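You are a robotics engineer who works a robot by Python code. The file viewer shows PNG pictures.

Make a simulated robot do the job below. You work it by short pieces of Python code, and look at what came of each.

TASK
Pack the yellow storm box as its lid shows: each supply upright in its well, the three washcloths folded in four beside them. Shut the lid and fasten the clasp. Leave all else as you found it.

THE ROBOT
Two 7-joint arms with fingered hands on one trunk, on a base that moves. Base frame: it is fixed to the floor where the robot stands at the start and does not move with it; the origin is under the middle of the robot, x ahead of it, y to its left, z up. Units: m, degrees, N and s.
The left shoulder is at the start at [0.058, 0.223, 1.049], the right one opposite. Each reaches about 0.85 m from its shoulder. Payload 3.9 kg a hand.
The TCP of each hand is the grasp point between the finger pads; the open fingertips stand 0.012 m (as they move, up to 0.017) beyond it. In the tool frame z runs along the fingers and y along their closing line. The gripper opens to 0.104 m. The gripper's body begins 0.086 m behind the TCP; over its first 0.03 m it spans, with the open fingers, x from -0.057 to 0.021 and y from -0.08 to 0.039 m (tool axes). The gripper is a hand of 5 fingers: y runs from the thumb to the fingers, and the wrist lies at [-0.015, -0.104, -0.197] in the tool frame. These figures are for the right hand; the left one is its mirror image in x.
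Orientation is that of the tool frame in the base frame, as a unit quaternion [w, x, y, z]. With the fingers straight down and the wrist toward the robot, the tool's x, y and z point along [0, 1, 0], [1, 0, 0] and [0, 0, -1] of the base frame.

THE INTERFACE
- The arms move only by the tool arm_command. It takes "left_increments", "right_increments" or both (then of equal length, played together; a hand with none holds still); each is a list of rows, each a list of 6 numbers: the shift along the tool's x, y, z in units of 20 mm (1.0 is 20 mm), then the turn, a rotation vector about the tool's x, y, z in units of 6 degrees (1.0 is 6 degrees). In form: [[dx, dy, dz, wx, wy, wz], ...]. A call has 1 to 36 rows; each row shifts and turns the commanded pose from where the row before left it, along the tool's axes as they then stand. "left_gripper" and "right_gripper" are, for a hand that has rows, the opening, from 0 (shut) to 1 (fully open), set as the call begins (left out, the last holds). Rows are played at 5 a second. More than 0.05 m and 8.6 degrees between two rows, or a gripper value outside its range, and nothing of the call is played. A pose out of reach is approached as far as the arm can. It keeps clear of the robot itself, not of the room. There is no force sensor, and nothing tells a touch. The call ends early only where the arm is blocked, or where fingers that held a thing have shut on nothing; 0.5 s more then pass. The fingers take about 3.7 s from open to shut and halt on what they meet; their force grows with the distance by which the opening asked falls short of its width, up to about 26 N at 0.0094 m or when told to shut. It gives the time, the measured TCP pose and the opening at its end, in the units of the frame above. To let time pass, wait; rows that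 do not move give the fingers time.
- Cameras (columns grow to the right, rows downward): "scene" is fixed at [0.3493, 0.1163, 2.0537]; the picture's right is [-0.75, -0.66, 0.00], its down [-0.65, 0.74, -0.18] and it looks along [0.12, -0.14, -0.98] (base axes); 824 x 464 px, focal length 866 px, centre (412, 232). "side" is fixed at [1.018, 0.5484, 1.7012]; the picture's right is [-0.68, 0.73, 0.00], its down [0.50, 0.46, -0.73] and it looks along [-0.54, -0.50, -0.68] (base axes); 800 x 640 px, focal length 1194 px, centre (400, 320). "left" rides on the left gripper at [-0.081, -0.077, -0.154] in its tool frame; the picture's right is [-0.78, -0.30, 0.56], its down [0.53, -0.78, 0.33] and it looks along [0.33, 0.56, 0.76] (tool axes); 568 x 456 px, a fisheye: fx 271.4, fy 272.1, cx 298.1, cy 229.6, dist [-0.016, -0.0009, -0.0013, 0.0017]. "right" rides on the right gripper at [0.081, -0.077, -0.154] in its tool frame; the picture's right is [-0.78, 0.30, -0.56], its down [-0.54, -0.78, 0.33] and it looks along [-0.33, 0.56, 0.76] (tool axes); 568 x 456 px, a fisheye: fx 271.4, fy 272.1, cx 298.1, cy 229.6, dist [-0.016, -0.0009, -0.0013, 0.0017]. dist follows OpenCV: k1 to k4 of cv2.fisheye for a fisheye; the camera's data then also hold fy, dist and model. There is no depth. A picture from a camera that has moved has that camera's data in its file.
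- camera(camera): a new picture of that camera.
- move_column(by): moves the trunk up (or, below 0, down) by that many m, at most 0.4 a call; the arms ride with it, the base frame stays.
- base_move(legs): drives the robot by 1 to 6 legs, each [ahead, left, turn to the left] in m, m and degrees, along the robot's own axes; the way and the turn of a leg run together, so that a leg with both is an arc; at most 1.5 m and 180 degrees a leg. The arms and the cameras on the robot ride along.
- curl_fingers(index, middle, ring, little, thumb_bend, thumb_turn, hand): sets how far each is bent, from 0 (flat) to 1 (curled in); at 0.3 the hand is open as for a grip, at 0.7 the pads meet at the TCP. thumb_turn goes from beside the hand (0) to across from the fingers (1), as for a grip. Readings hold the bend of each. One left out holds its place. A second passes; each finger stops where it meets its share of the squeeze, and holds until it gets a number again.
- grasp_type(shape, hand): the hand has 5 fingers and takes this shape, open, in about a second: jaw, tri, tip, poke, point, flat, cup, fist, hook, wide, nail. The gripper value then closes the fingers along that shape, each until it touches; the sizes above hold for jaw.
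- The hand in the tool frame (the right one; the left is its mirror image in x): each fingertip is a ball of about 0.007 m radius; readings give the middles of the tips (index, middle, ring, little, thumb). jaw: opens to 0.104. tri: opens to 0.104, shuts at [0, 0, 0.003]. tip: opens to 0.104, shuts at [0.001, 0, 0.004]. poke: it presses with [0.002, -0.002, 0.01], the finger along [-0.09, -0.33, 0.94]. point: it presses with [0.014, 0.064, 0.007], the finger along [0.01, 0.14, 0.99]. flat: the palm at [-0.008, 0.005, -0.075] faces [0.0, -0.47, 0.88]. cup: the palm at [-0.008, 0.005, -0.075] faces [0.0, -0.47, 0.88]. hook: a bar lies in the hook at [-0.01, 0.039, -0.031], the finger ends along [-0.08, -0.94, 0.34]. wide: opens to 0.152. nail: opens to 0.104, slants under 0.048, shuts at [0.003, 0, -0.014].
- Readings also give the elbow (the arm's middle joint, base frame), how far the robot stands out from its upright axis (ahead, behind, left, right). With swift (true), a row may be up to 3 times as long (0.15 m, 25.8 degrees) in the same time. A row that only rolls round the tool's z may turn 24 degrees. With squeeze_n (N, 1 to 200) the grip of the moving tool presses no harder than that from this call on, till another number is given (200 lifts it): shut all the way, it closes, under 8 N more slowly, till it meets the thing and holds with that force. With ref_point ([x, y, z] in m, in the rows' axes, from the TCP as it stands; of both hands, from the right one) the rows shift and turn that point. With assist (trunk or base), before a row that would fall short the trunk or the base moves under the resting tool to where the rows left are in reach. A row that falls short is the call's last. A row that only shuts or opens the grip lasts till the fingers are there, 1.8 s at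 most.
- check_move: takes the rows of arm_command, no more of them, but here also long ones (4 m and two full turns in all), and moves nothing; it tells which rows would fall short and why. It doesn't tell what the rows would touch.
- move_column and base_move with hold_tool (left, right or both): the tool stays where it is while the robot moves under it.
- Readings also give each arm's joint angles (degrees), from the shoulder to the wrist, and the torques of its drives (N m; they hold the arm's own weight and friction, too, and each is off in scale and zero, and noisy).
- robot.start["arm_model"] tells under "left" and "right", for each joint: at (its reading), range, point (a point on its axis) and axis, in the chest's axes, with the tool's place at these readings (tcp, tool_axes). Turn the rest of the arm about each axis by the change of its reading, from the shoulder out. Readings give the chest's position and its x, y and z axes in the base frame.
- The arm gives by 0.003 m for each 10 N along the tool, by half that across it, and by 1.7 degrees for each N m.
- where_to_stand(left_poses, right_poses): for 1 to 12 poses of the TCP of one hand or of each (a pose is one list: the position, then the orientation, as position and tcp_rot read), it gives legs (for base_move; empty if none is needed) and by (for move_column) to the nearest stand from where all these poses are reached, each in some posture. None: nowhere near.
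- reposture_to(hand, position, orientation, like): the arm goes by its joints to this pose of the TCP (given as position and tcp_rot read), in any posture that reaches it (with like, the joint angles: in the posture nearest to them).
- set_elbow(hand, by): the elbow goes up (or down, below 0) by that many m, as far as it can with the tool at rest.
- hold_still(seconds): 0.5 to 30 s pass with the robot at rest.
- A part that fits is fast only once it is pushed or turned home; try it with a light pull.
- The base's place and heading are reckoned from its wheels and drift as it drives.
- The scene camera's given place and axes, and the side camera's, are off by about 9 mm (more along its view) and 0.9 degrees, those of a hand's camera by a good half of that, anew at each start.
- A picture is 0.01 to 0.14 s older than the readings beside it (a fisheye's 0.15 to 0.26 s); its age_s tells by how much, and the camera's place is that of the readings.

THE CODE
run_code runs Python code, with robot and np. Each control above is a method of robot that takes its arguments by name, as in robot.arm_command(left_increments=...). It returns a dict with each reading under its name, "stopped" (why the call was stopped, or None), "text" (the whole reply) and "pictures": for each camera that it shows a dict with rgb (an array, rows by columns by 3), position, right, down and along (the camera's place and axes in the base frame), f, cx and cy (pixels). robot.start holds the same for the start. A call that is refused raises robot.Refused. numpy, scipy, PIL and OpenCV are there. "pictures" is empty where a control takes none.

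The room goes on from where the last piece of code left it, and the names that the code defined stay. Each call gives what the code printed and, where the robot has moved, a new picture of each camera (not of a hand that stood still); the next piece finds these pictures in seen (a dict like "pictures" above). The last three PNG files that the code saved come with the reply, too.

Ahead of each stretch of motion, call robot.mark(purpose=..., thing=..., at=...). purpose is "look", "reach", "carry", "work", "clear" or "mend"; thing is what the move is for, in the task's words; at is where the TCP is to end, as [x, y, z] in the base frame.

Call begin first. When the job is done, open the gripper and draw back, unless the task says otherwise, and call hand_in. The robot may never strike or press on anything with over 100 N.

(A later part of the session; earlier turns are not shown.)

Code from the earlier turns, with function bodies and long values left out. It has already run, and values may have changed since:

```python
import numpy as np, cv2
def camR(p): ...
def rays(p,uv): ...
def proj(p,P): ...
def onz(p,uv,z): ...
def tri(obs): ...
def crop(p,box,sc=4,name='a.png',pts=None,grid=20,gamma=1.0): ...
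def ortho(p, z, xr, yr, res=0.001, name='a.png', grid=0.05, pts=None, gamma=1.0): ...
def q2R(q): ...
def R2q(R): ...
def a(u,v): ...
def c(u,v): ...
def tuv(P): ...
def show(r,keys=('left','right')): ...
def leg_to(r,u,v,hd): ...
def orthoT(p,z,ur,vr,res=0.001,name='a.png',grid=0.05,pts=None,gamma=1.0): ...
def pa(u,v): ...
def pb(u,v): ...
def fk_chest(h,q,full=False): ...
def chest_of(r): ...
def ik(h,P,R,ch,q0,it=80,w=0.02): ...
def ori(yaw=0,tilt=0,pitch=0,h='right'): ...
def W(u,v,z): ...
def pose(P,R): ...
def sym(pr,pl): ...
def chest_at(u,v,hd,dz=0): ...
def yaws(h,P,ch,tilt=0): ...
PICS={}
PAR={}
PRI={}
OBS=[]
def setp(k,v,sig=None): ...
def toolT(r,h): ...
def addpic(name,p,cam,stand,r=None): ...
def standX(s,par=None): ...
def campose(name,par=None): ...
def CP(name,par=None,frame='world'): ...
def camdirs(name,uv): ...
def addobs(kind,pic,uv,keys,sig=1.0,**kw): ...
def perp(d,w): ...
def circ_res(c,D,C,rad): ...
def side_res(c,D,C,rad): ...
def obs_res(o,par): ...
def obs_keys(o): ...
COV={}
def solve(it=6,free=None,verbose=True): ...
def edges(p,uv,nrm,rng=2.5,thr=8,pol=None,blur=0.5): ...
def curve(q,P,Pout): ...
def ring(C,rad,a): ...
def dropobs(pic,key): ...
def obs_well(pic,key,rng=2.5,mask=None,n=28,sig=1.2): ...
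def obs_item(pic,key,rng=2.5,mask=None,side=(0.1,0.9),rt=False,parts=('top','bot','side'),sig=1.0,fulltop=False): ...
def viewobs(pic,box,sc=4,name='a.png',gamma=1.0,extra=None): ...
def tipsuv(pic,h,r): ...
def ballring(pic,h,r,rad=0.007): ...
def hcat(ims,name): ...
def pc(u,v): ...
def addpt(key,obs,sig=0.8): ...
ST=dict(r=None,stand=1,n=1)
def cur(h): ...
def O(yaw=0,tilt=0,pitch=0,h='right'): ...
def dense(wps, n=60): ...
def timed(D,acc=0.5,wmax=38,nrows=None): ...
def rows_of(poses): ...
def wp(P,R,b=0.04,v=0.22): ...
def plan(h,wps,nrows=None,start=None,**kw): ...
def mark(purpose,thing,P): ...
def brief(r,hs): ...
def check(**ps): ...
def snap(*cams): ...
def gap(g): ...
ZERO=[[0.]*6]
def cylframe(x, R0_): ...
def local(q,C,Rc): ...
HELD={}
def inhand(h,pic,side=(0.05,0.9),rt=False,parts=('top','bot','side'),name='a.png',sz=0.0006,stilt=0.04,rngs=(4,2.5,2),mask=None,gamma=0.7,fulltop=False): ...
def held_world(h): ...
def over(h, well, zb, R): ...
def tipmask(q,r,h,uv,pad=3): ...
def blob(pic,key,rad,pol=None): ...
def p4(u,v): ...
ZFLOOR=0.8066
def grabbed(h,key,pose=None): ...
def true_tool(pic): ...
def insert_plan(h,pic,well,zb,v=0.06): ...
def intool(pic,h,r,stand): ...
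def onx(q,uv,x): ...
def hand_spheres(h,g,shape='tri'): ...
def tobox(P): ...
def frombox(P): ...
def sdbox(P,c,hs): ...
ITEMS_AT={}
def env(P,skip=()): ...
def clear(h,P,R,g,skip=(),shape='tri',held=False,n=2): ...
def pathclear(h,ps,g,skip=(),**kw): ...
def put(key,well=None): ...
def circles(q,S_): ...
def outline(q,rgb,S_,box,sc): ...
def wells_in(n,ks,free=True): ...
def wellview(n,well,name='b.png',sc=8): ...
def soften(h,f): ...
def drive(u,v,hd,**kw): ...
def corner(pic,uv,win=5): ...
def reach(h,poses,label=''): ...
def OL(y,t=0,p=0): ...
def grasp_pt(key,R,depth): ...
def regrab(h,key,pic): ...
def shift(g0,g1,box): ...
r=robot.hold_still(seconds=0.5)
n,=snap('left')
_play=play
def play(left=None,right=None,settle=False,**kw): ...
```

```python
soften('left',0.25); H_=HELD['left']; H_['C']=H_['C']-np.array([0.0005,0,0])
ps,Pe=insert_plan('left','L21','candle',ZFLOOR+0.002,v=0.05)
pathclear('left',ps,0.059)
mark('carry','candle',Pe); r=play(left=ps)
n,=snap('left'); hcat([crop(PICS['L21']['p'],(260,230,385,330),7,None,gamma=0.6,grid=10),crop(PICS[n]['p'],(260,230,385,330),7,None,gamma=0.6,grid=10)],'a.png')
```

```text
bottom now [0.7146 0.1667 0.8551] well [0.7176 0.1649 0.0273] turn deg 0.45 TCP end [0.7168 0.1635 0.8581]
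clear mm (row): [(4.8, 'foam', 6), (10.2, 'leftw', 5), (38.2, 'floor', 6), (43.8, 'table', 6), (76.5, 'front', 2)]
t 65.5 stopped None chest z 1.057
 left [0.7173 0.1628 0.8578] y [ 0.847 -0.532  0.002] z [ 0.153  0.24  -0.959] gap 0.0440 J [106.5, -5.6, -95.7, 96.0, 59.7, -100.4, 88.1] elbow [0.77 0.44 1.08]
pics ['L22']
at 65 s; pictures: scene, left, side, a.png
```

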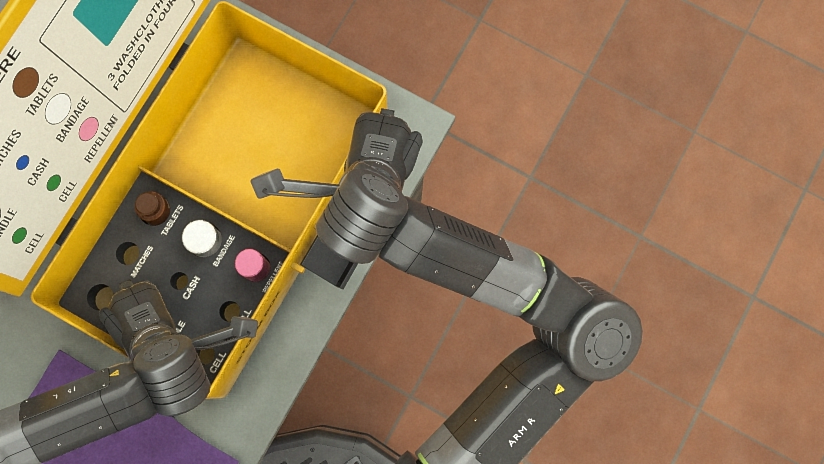

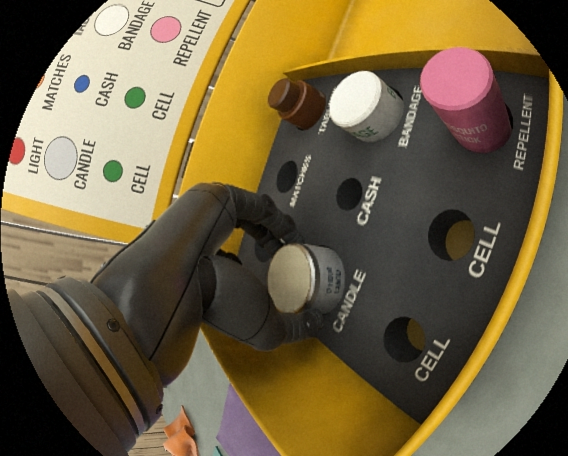

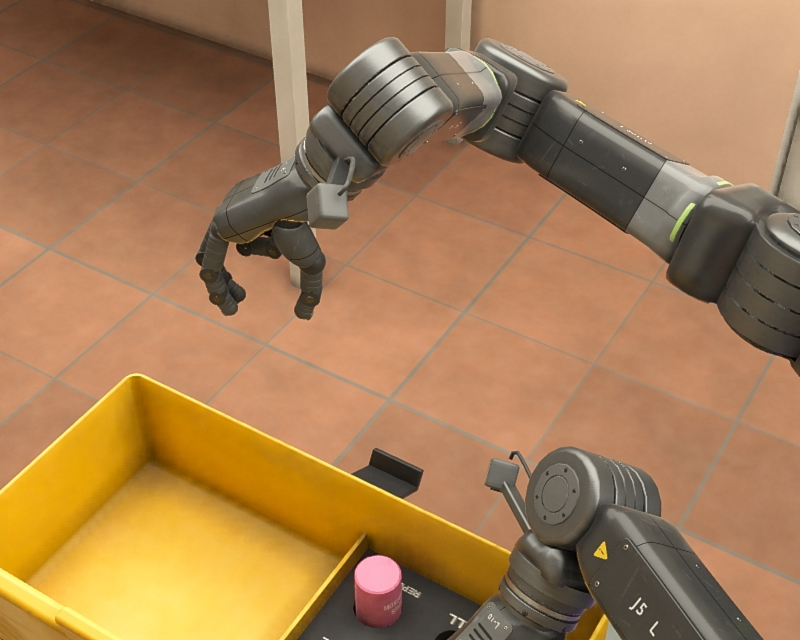

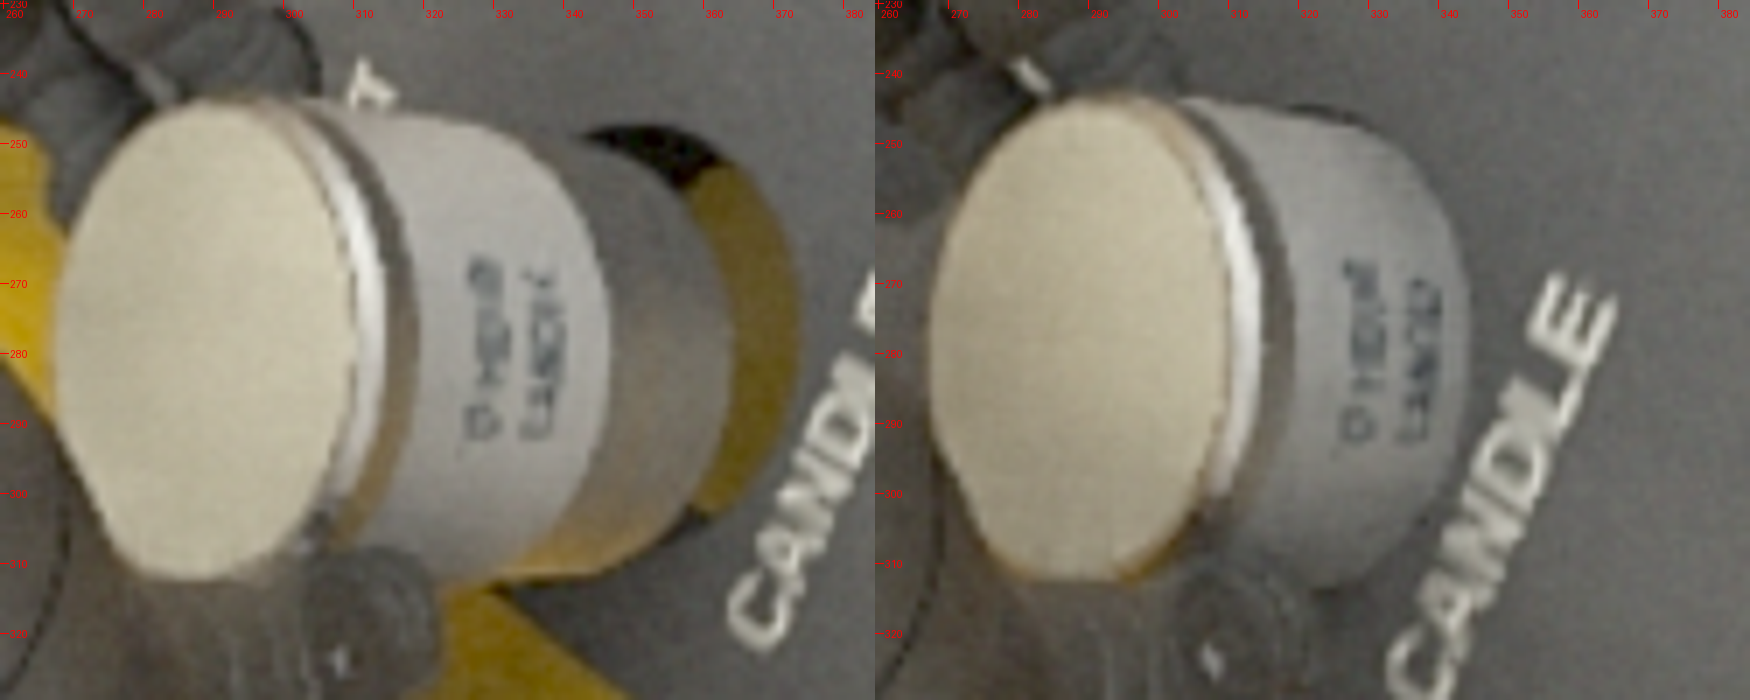

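```python
put('candle','candle'); ITEMS_AT['orange']=(0.935,0.79,0.8,0.875,0.11)
for k in ('cell','cell2','cash','light','matches'): put(k)
w=PAR['w_cellL']
for tl,pt in ((10,0),(15,0),(20,0),(25,0),(10,-10),(15,-5),(0,-10),(0,-15),(-10,-15)):
    res=[]
    for y in range(-145,31,5):
        R=OL(y,tl,pt); P=np.array([w[0],w[1],ZFLOOR+0.0474+0.006-0.009])-R@[0,0,0.0035]
        res.append((clear('left',P,R,0.034,skip=('foam',))[0],y))
    print(tl,pt,sorted(res,reverse=True)[:3])
for y in (0,-15,-30,-45):
    R=OL(y,18,0); G=grasp_pt('cell2',R,0.009); print(y,clear('left',G,R,0.04,skip=('cell2',),n=3)); reach('left',[([0.8,0.4,1.03],OL(-30,0)),(G+[0,0,0.12],R),(G,R)])
```

```text
10 0 [((8.7, 'leftw'), -140), ((8.1, 'front'), -145), ((5.9, 'leftw'), -135)]
15 0 [((11.5, 'front'), -140), ((10.1, 'front'), -145), ((9.8, 'leftw'), -135)]
20 0 [((12.5, 'front'), -140), ((11.9, 'leftw'), -135), ((11.1, 'front'), -145)]
25 0 [((13.6, 'front'), -140), ((13.3, 'leftw'), -135), ((12.0, 'front'), -145)]
10 -10 [((8.7, 'leftw'), -125), ((7.9, 'front'), -130), ((6.8, 'leftw'), -120)]
15 -5 [((11.0, 'front'), -135), ((10.1, 'leftw'), -130), ((8.8, 'front'), -140)]
0 -10 [((6.7, 'leftw'), -45), ((6.6, 'leftw'), -50), ((5.0, 'leftw'), -55)]
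0 -15 [((9.8, 'leftw'), -45), ((8.7, 'leftw'), -50), ((7.3, 'leftw'), -40)]
-10 -15 [((10.6, 'front'), -50), ((10.3, 'leftw'), -55), ((10.2, 'front'), -45)]
0 [(8.1, 'cash'), (25.2, 'orange'), (28.2, 'table')]
 -> every row is in reach
-15 [(15.3, 'cash'), (28.2, 'table'), (32.7, 'orange')]
 -> every row is in reach
-30 [(24.0, 'cash'), (25.8, 'orange'), (28.2, 'table')]
 -> every row is in reach
-45 [(18.9, 'orange'), (28.2, 'table'), (31.2, 'cash')]
 -> left hand would fall short: row 2, 3 (row 2: the arm is stretched; short by 0.018 m and 1.0 degrees; no clear posture reaches the last pose from here; it does with the base 0.071 m ahead and 0.071 to the left; it does with the tool turned by [29.0, 5.0, -7.0] degrees about the base axes; with assist the robot looks for a place from which the rows are in reach)
at 65 s; pictures: scene, side
```

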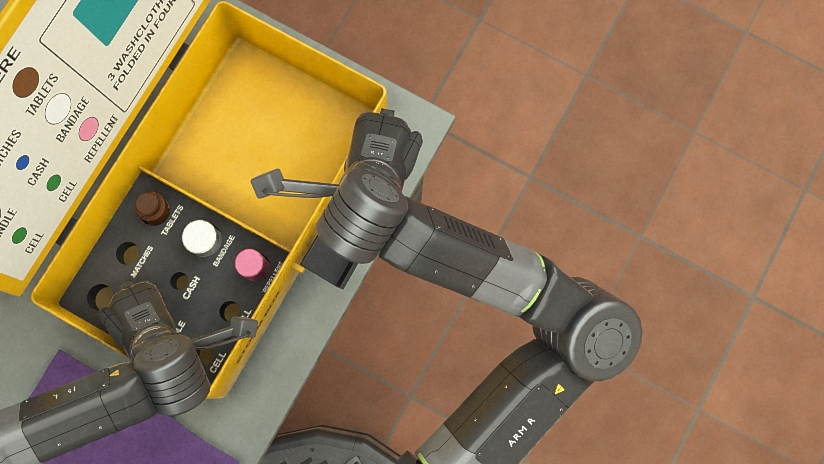

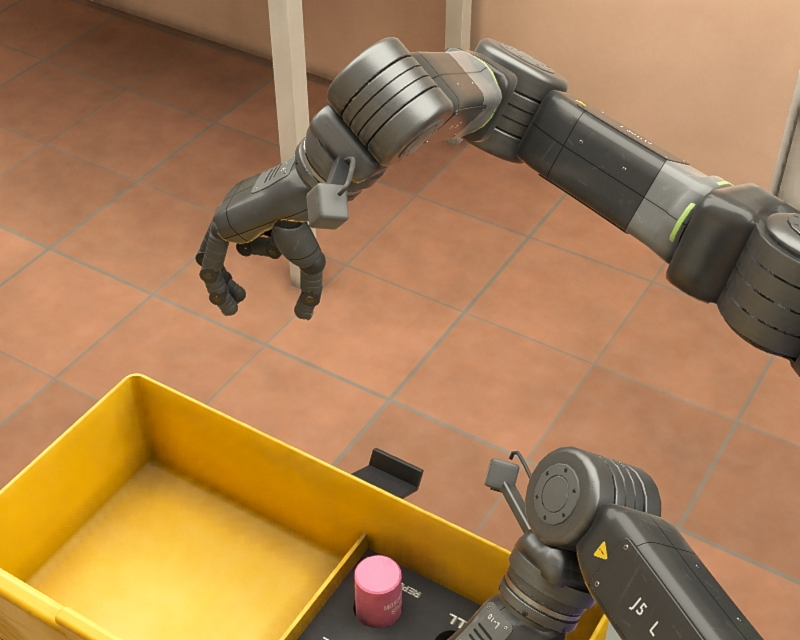

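```python
P0,R0_=cur('left'); mark('clear','candle',P0+[0,0,0.1])
r=play(left=ZERO,left_gripper=gap(0.059),quiet=True)
Rg=OL(-27,15,0); G=grasp_pt('cell2',Rg,0.009); pre=G+[0,0,0.05]
ps=plan('left',[wp(P0+[-0.002,-0.006,0.125],R0_,0.05,0.2),wp([0.85,0.55,0.99],OL(-27,0),0.12),wp(pre+[-0.002,-0.01,0.08],Rg,0.05),wp(pre,Rg,0,0.15)])
pathclear('left',ps,0.059); t=check(left=ps)
if 'every row is in reach' in t:
    mark('reach','cell',pre); r=play(left=ps,settle=True)
    n,=snap('left')
    for rep in range(2):
        obs_item(n,'i_cell2',rng=3 if rep==0 else 2); solve(2)
    for k in ('i_cell2','zt','pic_'+n): print(k,PAR[k],COV[k])
    viewobs(n,(220,200,420,400),5,'a.png')
```

```text
clear mm (row): [(4.2, 'candle', 1), (9.2, 'foam', 1), (10.9, 'leftw', 1), (18.9, 'cash', 25), (32.2, 'orange', 25), (38.5, 'cell2', 25)]
check: every row is in reach
left fingertips at the last pose, as now bent (base frame): [[0.832, 1.088, 0.891], [0.838, 1.104, 0.886], [0.804, 1.147, 0.941], [0.808, 1.16, 0.944], [0.765, 1.117, 0.889]]
t 73.4 stopped None chest z 1.056
 left [0.999  0.9294 0.8923] y [ 0.889 -0.458 -0.   ] z [-0.12  -0.231 -0.965] gap 0.0599 J [109.8, 91.3, -91.6, 45.9, 120.2, -79.6, -43.4] elbow [0.66 0.92 1.05]
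pics ['L23']
rms px 0.29655429563085484 n 2523.7669293486865
rms px 0.29392854819589975 n 2535.247488770842
i_cell2 [0.9971 0.9274 0.0477 0.0127 0.0127] [0.0009 0.0008 0.0007 0.0002 0.003 ]
zt [0.8014] [0.0008]
pic_L23 [-0.0005  0.0003 -0.0002  0.0004  0.0008  0.0001] [0.0005 0.0005 0.0005 0.0012 0.0012 0.0012]
at 73 s; pictures: scene, left, side, a.png
```

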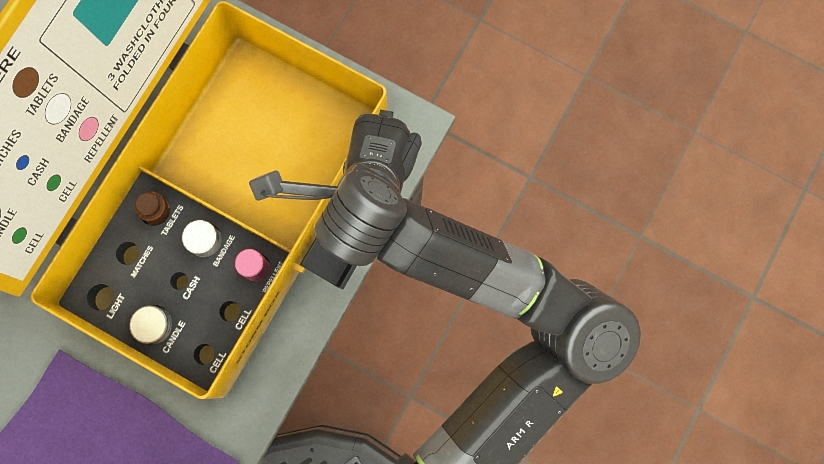

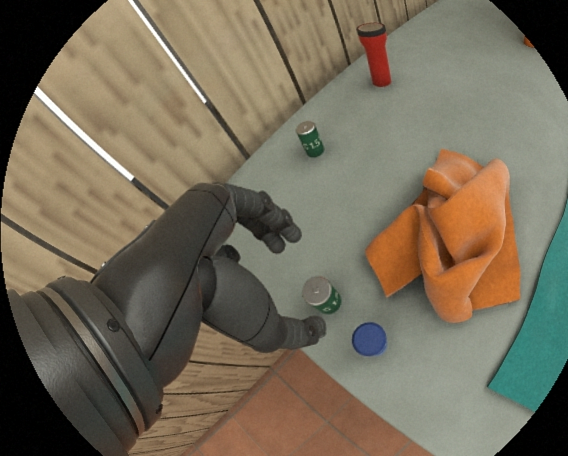

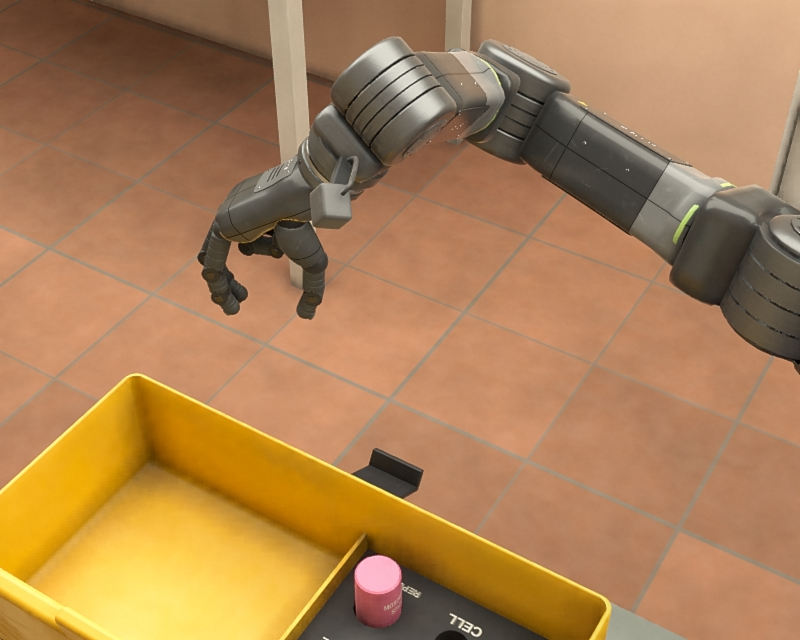

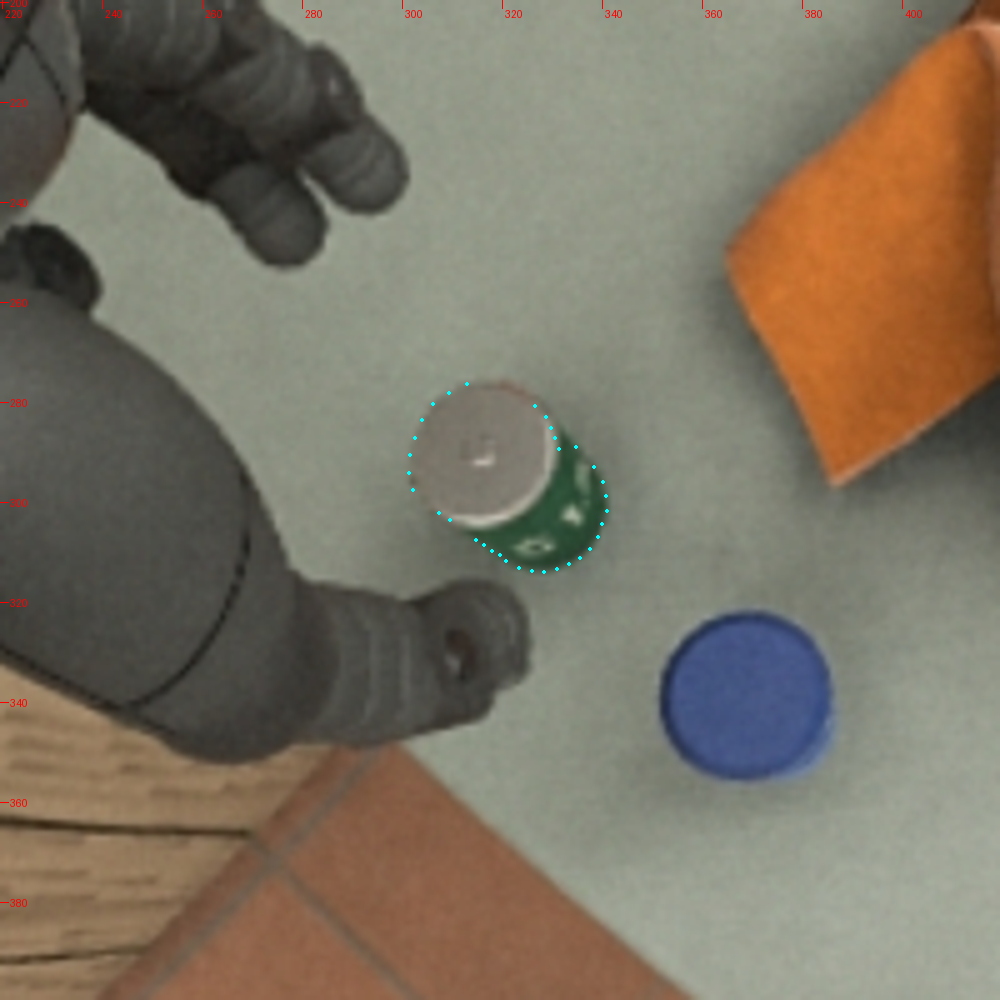

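```python
PRI['i_cash']=(np.array([0.931,0.931,0.078,0.0105,0.0118]),np.array([.03,.03,.01,.002,.002]))
for rep in range(2):
    obs_item('L23','i_cash',rng=3,rt=True,parts=('top',),fulltop=True); obs_item('L23','i_cell',rng=2); obs_item('L23','i_light',rng=2,side=(0.1,0.6),rt=True)
    obs_item('R6','i_cash',rng=1.5,side=(0.1,0.7),parts=('bot','side'),mask=lambda uv,P:(uv[:,1]<44)|(uv[:,0]<123))
    solve(2,verbose=False)
for k in ('i_cash','i_cell','i_cell2','i_light'): print(k,PAR[k],COV[k])
q=CP('R6'); w=PAR['i_cash']; d=rays(q,(131.5,1.5))[0]; print('cash top from R6',q['position']+d*((w[:2]-q['position'][:2])@d[:2])/(d[:2]@d[:2]))
def grip(h,key,R,depth,pic,g,force=10,thing=None,v=0.06,**kw):
    G=grasp_pt(key,R,depth); mark('reach',thing or key,G)
    r=play(**{h:plan(h,[wp(G,R,0,v)],start=true_tool(pic)),h+'_gripper':gap(g)})
    r=play(**{h:ZERO,h+'_gripper':0},squeeze_n=force); print(G,r[h+'_fingertips'])
    grabbed(h,key); n,=snap(h); inhand(h,n,**kw); ITEMS_AT.pop(key,None); return n
gp=grip('left','cell2',Rg,0.009,'L23',0.040,thing='cell',stilt=0.015,rngs=(2.5,1.5,1.5),side=(0.05,0.8))
```

```text
i_cash [0.9311 0.9308 0.0799 0.0105 0.0117] [0.0009 0.0007 0.0049 0.0004 0.0004]
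i_cell [1.149  0.7813 0.0472 0.0127 0.013 ] [0.0009 0.0007 0.0006 0.0002 0.003 ]
i_cell2 [0.997  0.9275 0.0475 0.0127 0.0127] [0.0009 0.0008 0.0006 0.0002 0.003 ]
i_light [1.155  0.5925 0.1081 0.016  0.022 ] [0.0009 0.0007 0.0006 0.0002 0.0007]
cash top from R6 [0.9302 0.9312 0.8793]
t 74.7 stopped None chest z 1.056
 left [0.9975 0.9282 0.8435] y [ 0.894 -0.448 -0.003] z [-0.12  -0.233 -0.965] gap 0.0398 J [103.0, 91.8, -97.7, 47.0, 130.4, -71.6, -48.0] elbow [0.65 0.92 1.05]
t 76.5 stopped None chest z 1.056
 left [0.9976 0.9281 0.8437] y [ 0.893 -0.45  -0.001] z [-0.118 -0.232 -0.965] gap 0.0199 J [103.0, 91.8, -97.6, 47.0, 130.3, -71.6, -48.0] elbow [0.65 0.92 1.05]
[0.9974 0.9283 0.8435] [[-0.0091, 0.016, 0.0042], [0.0087, 0.0147, 0.0038], [0.0251, -0.0067, -0.0599], [0.0364, -0.008, -0.0661], [-0.0002, -0.0194, 0.003]]
pics ['L24']
inhand bottom [ 0.0096 -0.001   0.041 ] top [-0.0026 -0.0016 -0.0049] moved [-0.0006 -0.0008  0.0002] tilt deg [-0.53 -0.52] r 0.0127 rms 0.35 {'top': 20, 'bot': 12, 'side': 9}
at 76 s; pictures: scene, left, side, a.png
```

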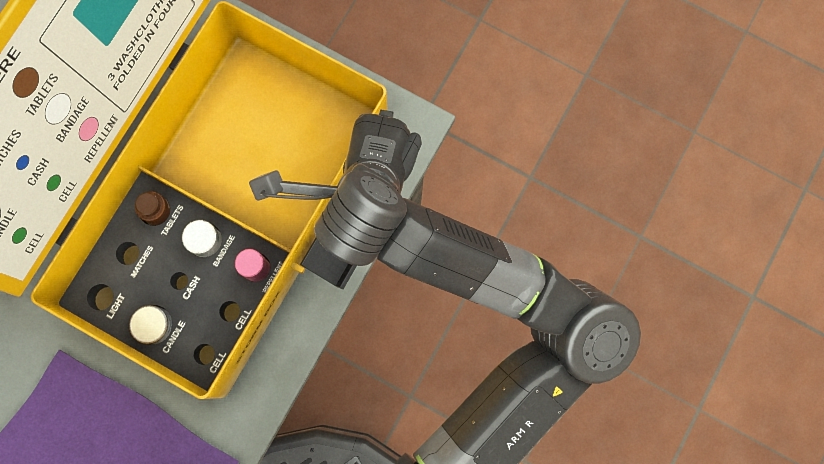

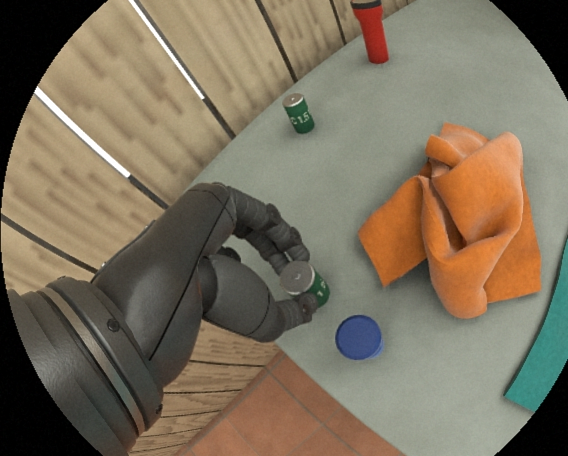

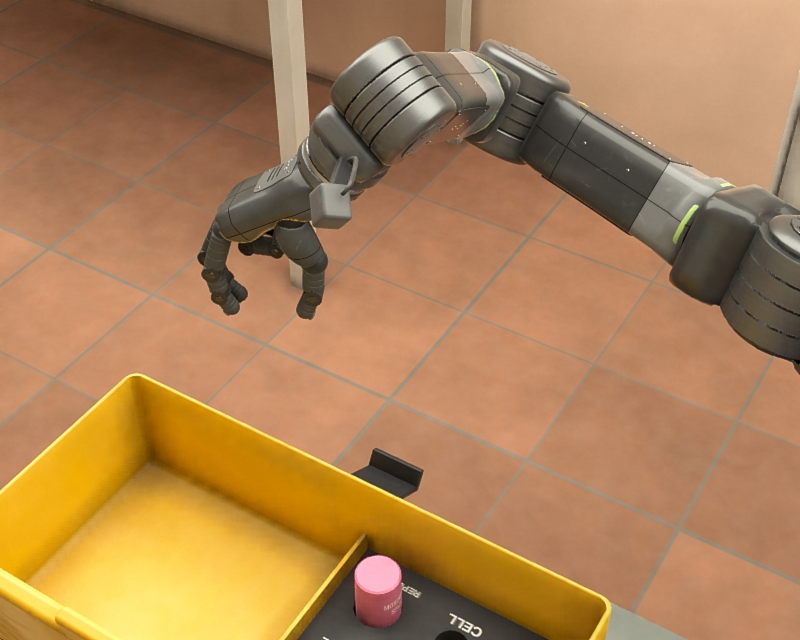

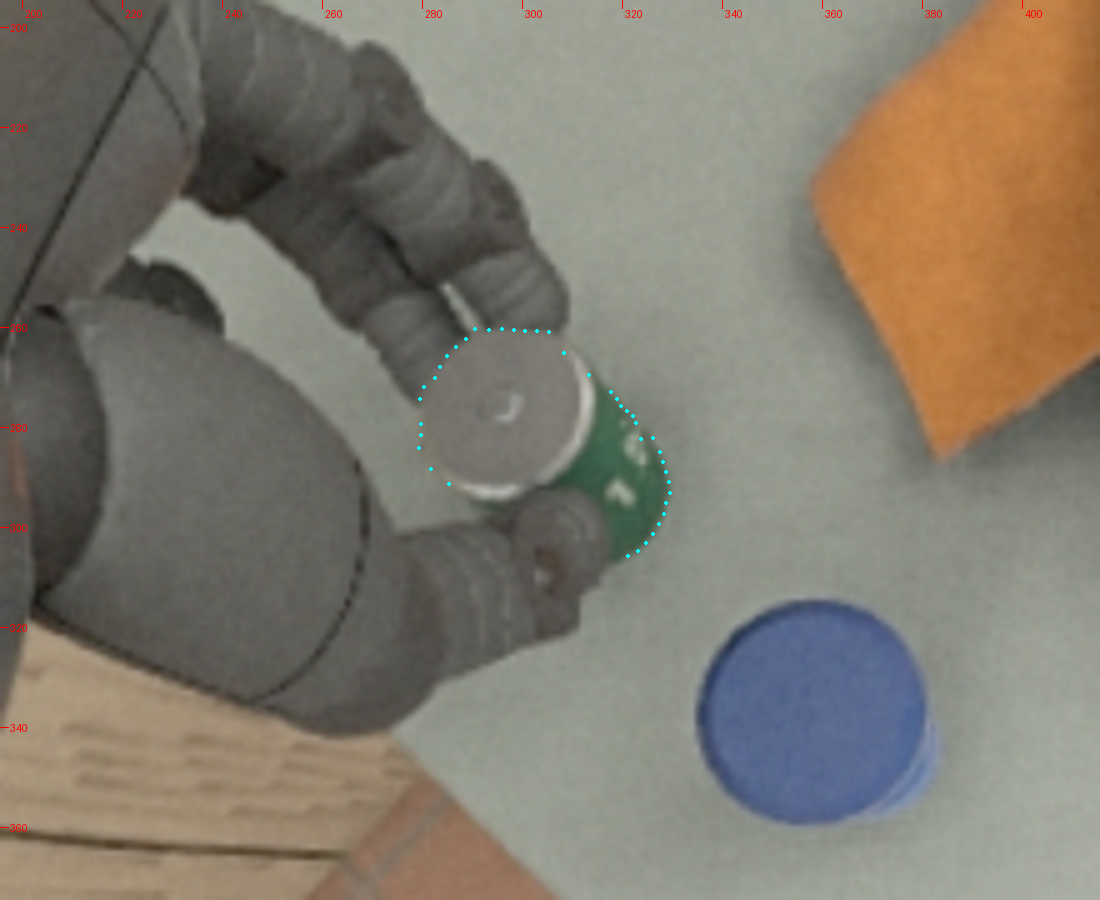

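```python
soften('left',0.3)
Ph,Rh=over('left','cellL',PAR['zf'][0]+0.014,OL(-138,15,0))
P0,R0_=cur('left')
ps=plan('left',[wp(P0+[0,0,0.115],R0_,0.05,0.18),wp([0.80,0.55,0.995],OL(-80,15),0.12),wp([Ph[0]+0.006,Ph[1]-0.004,1.0],Rh,0.04),wp(Ph,Rh,0,0.13)])
pathclear('left',ps,0.025,held=True); print(len(ps)); t=check(left=ps)
if 'every row is in reach' in t:
    mark('carry','cell',Ph); r=play(left=ps,settle=True)
    n,=snap('left'); print(r['left_fingertips'])
    hcat([crop(PICS[gp]['p'],(260,230,385,330),7,None,gamma=0.6,grid=10),crop(PICS[n]['p'],(260,230,385,330),7,None,gamma=0.6,grid=10)],'a.png')
```

```text
clear mm (row): [(4.7, 'table', 1), (13.3, 'front', 27), (14.6, 'leftw', 27), (14.7, 'foam', 27), (22.8, 'cash', 1), (25.4, 'orange', 1)]
28
check: every row is in reach
left fingertips at the last pose, as now bent (base frame): [[0.576, 0.276, 0.892], [0.59, 0.266, 0.888], [0.629, 0.264, 0.945], [0.639, 0.258, 0.948], [0.604, 0.298, 0.891]]
t 83.1 stopped None chest z 1.057
 left [0.6328 0.162  0.8943] y [-0.741 -0.671 -0.013] z [-0.167  0.204 -0.965] gap 0.0179 J [104.9, 3.7, -91.0, 80.1, 128.7, -69.1, -36.8] elbow [0.8  0.49 1.08]
pics ['L25']
[[-0.0086, 0.0149, 0.0035], [0.008, 0.014, 0.0033], [0.0252, -0.0049, -0.0646], [0.0375, -0.0061, -0.0713], [-0.0002, -0.0194, 0.003]]
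at 83 s; pictures: scene, left, side, a.png
```

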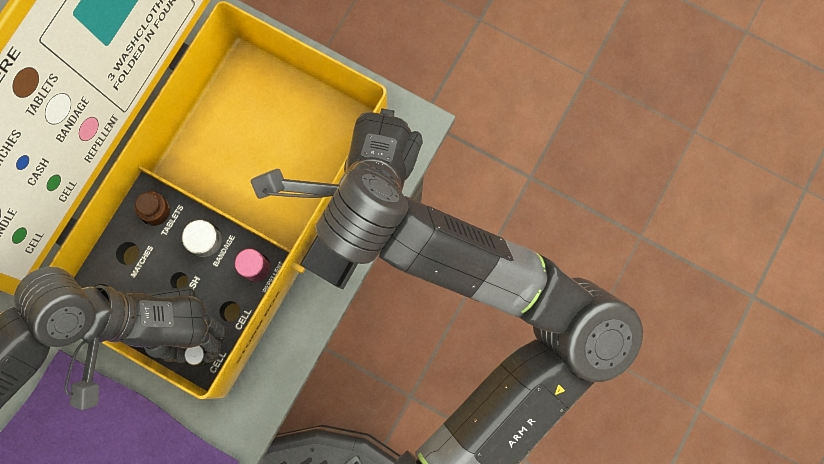

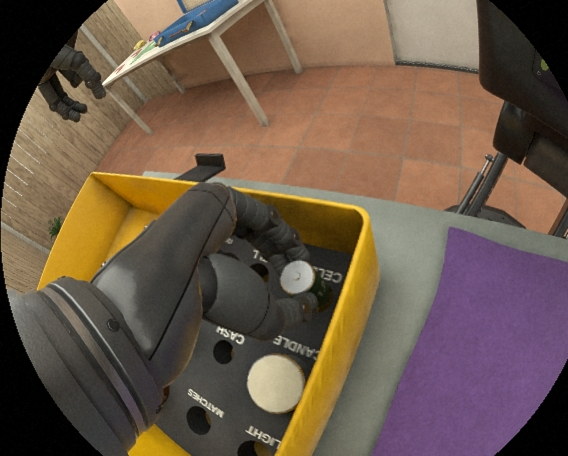

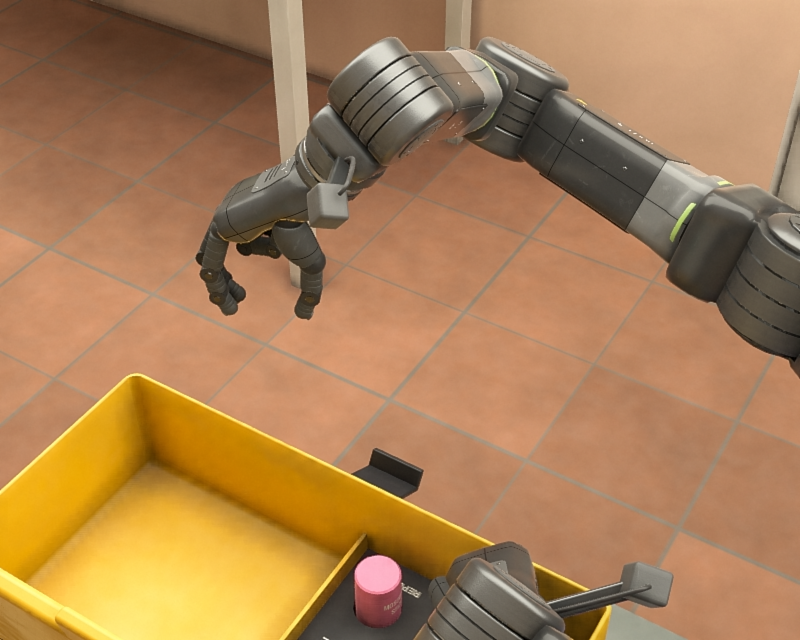

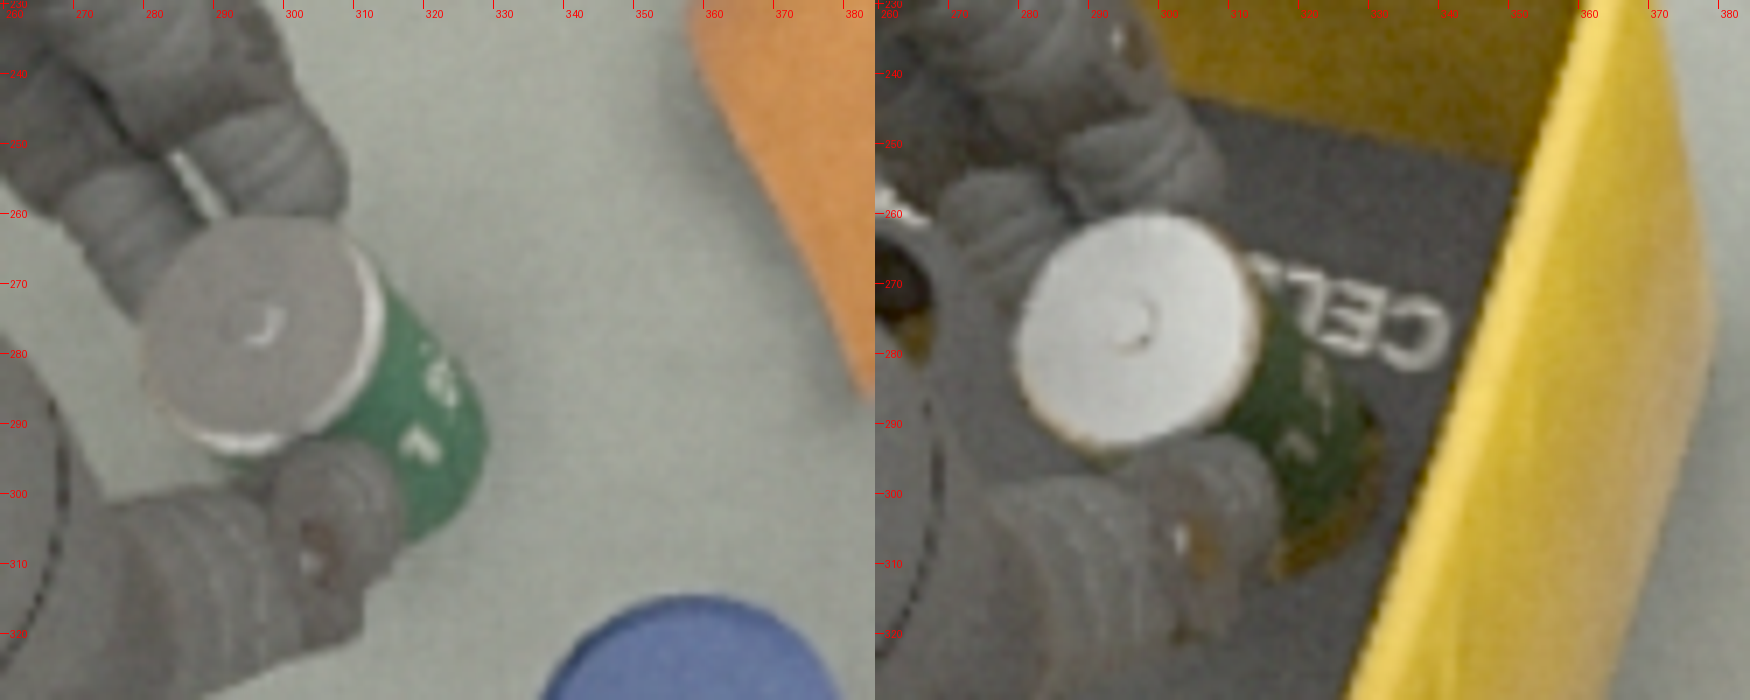

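```python
obs_well('L25','w_cellL',rng=2,n=50,mask=lambda uv,P:(uv[:,0]>319)&(uv[:,1]>292))
wells_in('L25',('cash','matches'))
regrab('left','cell2',gp); inhand('left',gp,stilt=0.01,rngs=(1.5,1.5),side=(0.05,0.8),name=None); wellview('L25','cellL')
ps,Pe=insert_plan('left','L25','cellL',ZFLOOR+0.008,v=0.05); pathclear('left',ps,0.033)
```

```text
rms px 0.29111542732056467 n 2689.3625531121447
pic corr [-0.0003  0.      0.0002 -0.0001  0.0002 -0.0001]
inhand bottom [ 0.0096 -0.0004  0.0413] top [-0.0028 -0.0008 -0.0046] moved [-0.0006 -0.0008  0.0002] tilt deg [-0.22 -0.38] r 0.0127 rms 0.27 {'top': 19, 'bot': 12, 'side': 10}
bottom [0.6316 0.1642 0.8521] axis [-0.0009 -0.0055  1.    ] well [0.6338 0.1634 0.0144] off mm [-2.2  0.9]
bottom now [0.6316 0.1642 0.8521] well [0.6338 0.1634 0.0144] turn deg 0.32 TCP end [0.6343 0.1617 0.857 ]
clear mm (row): [(3.7, 'foam', 5), (10.5, 'front', 1), (12.7, 'leftw', 1), (23.7, 'candle', 5)]
at 83 s; pictures: b.png
```

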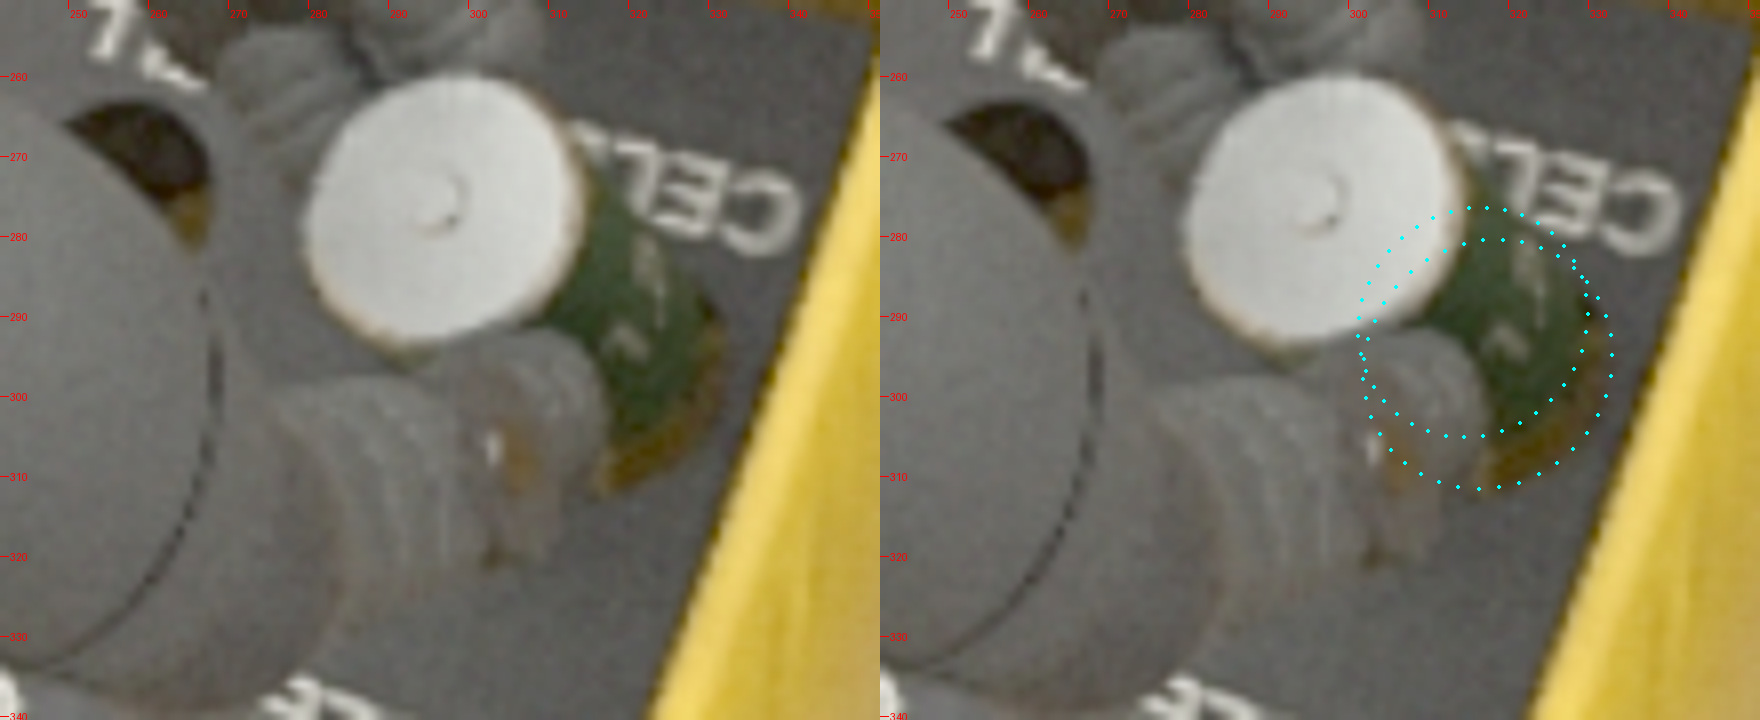

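```python
HELD['left']['C']=HELD['left']['C']+[0,-0.0005,0]
ps,Pe=insert_plan('left','L25','cellL',ZFLOOR+0.007,v=0.05)
mark('carry','cell',Pe); r=play(left=ps)
n,=snap('left'); hcat([crop(PICS['L25']['p'],(260,230,385,330),6,None,gamma=0.6,grid=10),crop(PICS[n]['p'],(260,230,385,330),6,None,gamma=0.6,grid=10)],'a.png')
```

```text
bottom now [0.632  0.1646 0.8521] well [0.6338 0.1634 0.0144] turn deg 0.32 TCP end [0.6339 0.1614 0.856 ]
t 84.5 stopped None chest z 1.058
 left [0.634  0.16   0.8556] y [-0.741 -0.671 -0.002] z [-0.173  0.194 -0.966] gap 0.0179 J [101.0, 3.7, -93.4, 79.8, 126.5, -66.1, -39.4] elbow [0.8  0.49 1.06]
pics ['L26']
at 84 s; pictures: scene, left, side, a.png
```

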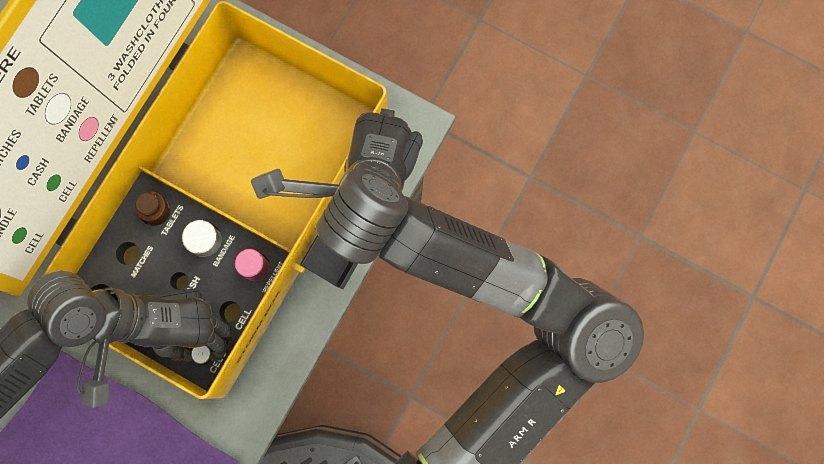

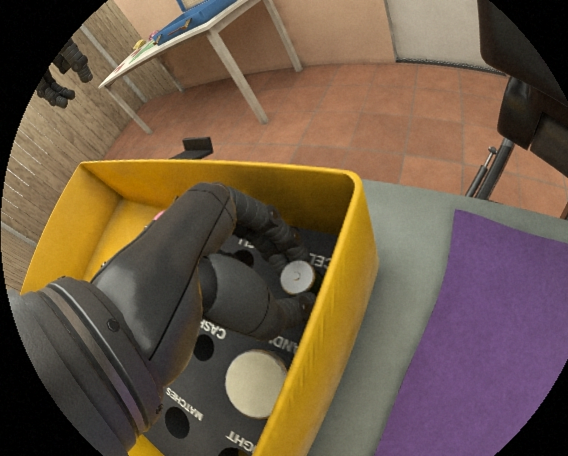

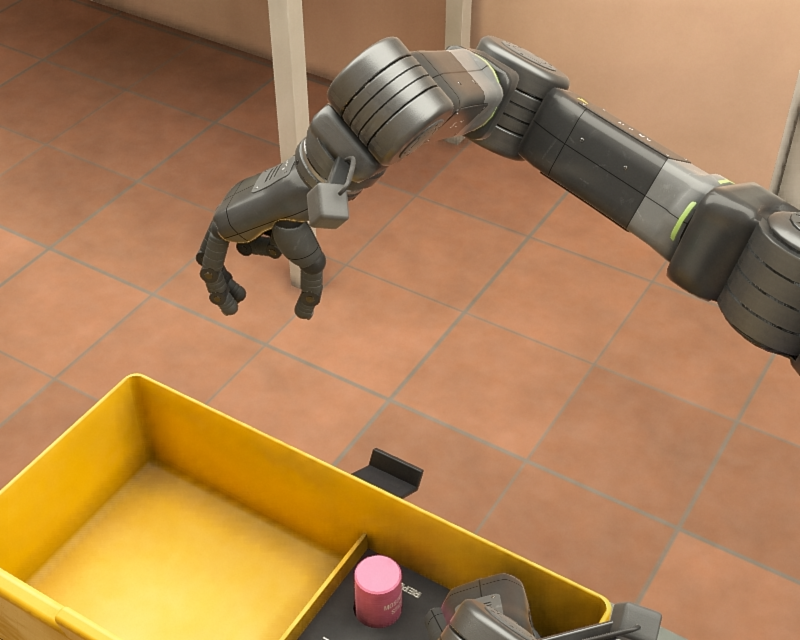

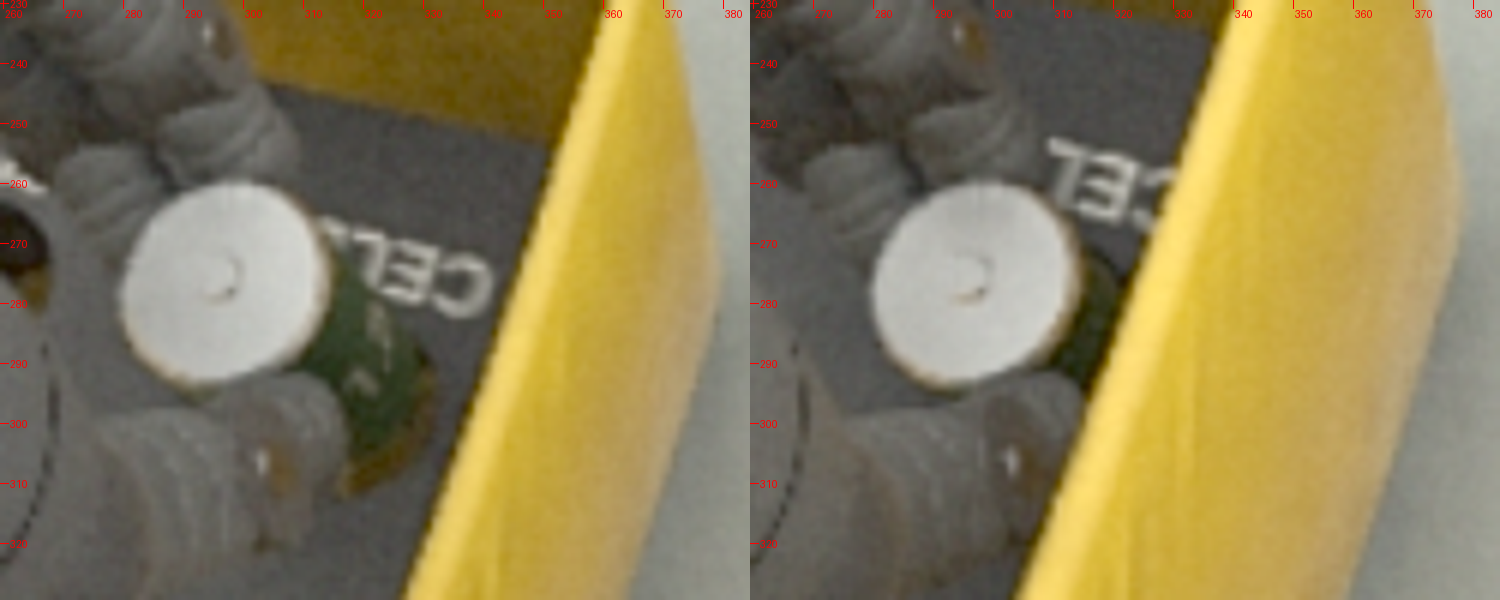

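```python
put('cell2','cellL')
P0,R0_=cur('left'); mark('clear','cell',P0+[0,0,0.1])
r=play(left=ZERO,left_gripper=gap(0.034),quiet=True)
Rg=OL(5,8,0); G=grasp_pt('cell',Rg,0.009); pre=G+[0,0,0.045]
ps=plan('left',[wp(P0+[0.004,-0.004,0.115],R0_,0.035,0.2),wp([0.88,0.50,0.98],OL(-55,10),0.12),wp(pre+[-0.015,-0.005,0.07],Rg,0.05),wp(pre,Rg,0,0.15)])
pathclear('left',ps,0.034); print(len(ps)); t=check(left=ps)
def look_item(h,key,box=(220,200,420,400),**kw):
    n,=snap(h)
    for rep in range(2):
        obs_item(n,'i_'+key,rng=3 if rep==0 else 2,**kw); solve(2,verbose=rep==1)
    for k in ('i_'+key,'zt','pic_'+n): print(k,PAR[k],COV[k])
    viewobs(n,box,4,'a.png'); return n
if 'every row is in reach' in t:
    mark('reach','cell',pre); r=play(left=ps,settle=True); n=look_item('left','cell')
```

```text
clear mm (row): [(4.7, 'cell2', 1), (6.7, 'foam', 1), (12.2, 'front', 1), (13.8, 'leftw', 1), (29.6, 'cell', 25), (43.8, 'candle', 2)]
26
check: every row is in reach
left fingertips at the last pose, as now bent (base frame): [[1.007, 0.987, 0.886], [1.003, 1.003, 0.883], [0.966, 1.018, 0.942], [0.961, 1.03, 0.946], [0.958, 0.982, 0.885]]
t 92.2 stopped None chest z 1.060
 left [1.1515 0.7793 0.8884] y [0.996 0.084 0.005] z [ 0.016 -0.138 -0.99 ] gap 0.0336 J [113.7, 71.9, -105.6, 57.1, 91.1, -52.6, 19.2] elbow [0.74 0.85 1.08]
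pics ['L27']
rms px 0.2958395709099358 n 2709.7317585592014
i_cell [1.1488 0.7806 0.0471 0.0127 0.013 ] [0.0008 0.0007 0.0005 0.0002 0.003 ]
zt [0.8015] [0.0008]
pic_L27 [ 0.0002  0.0006  0.0002  0.0009 -0.0004  0.0002] [0.0004 0.0004 0.0005 0.0011 0.0011 0.0012]
at 92 s; pictures: scene, left, side, a.png
```

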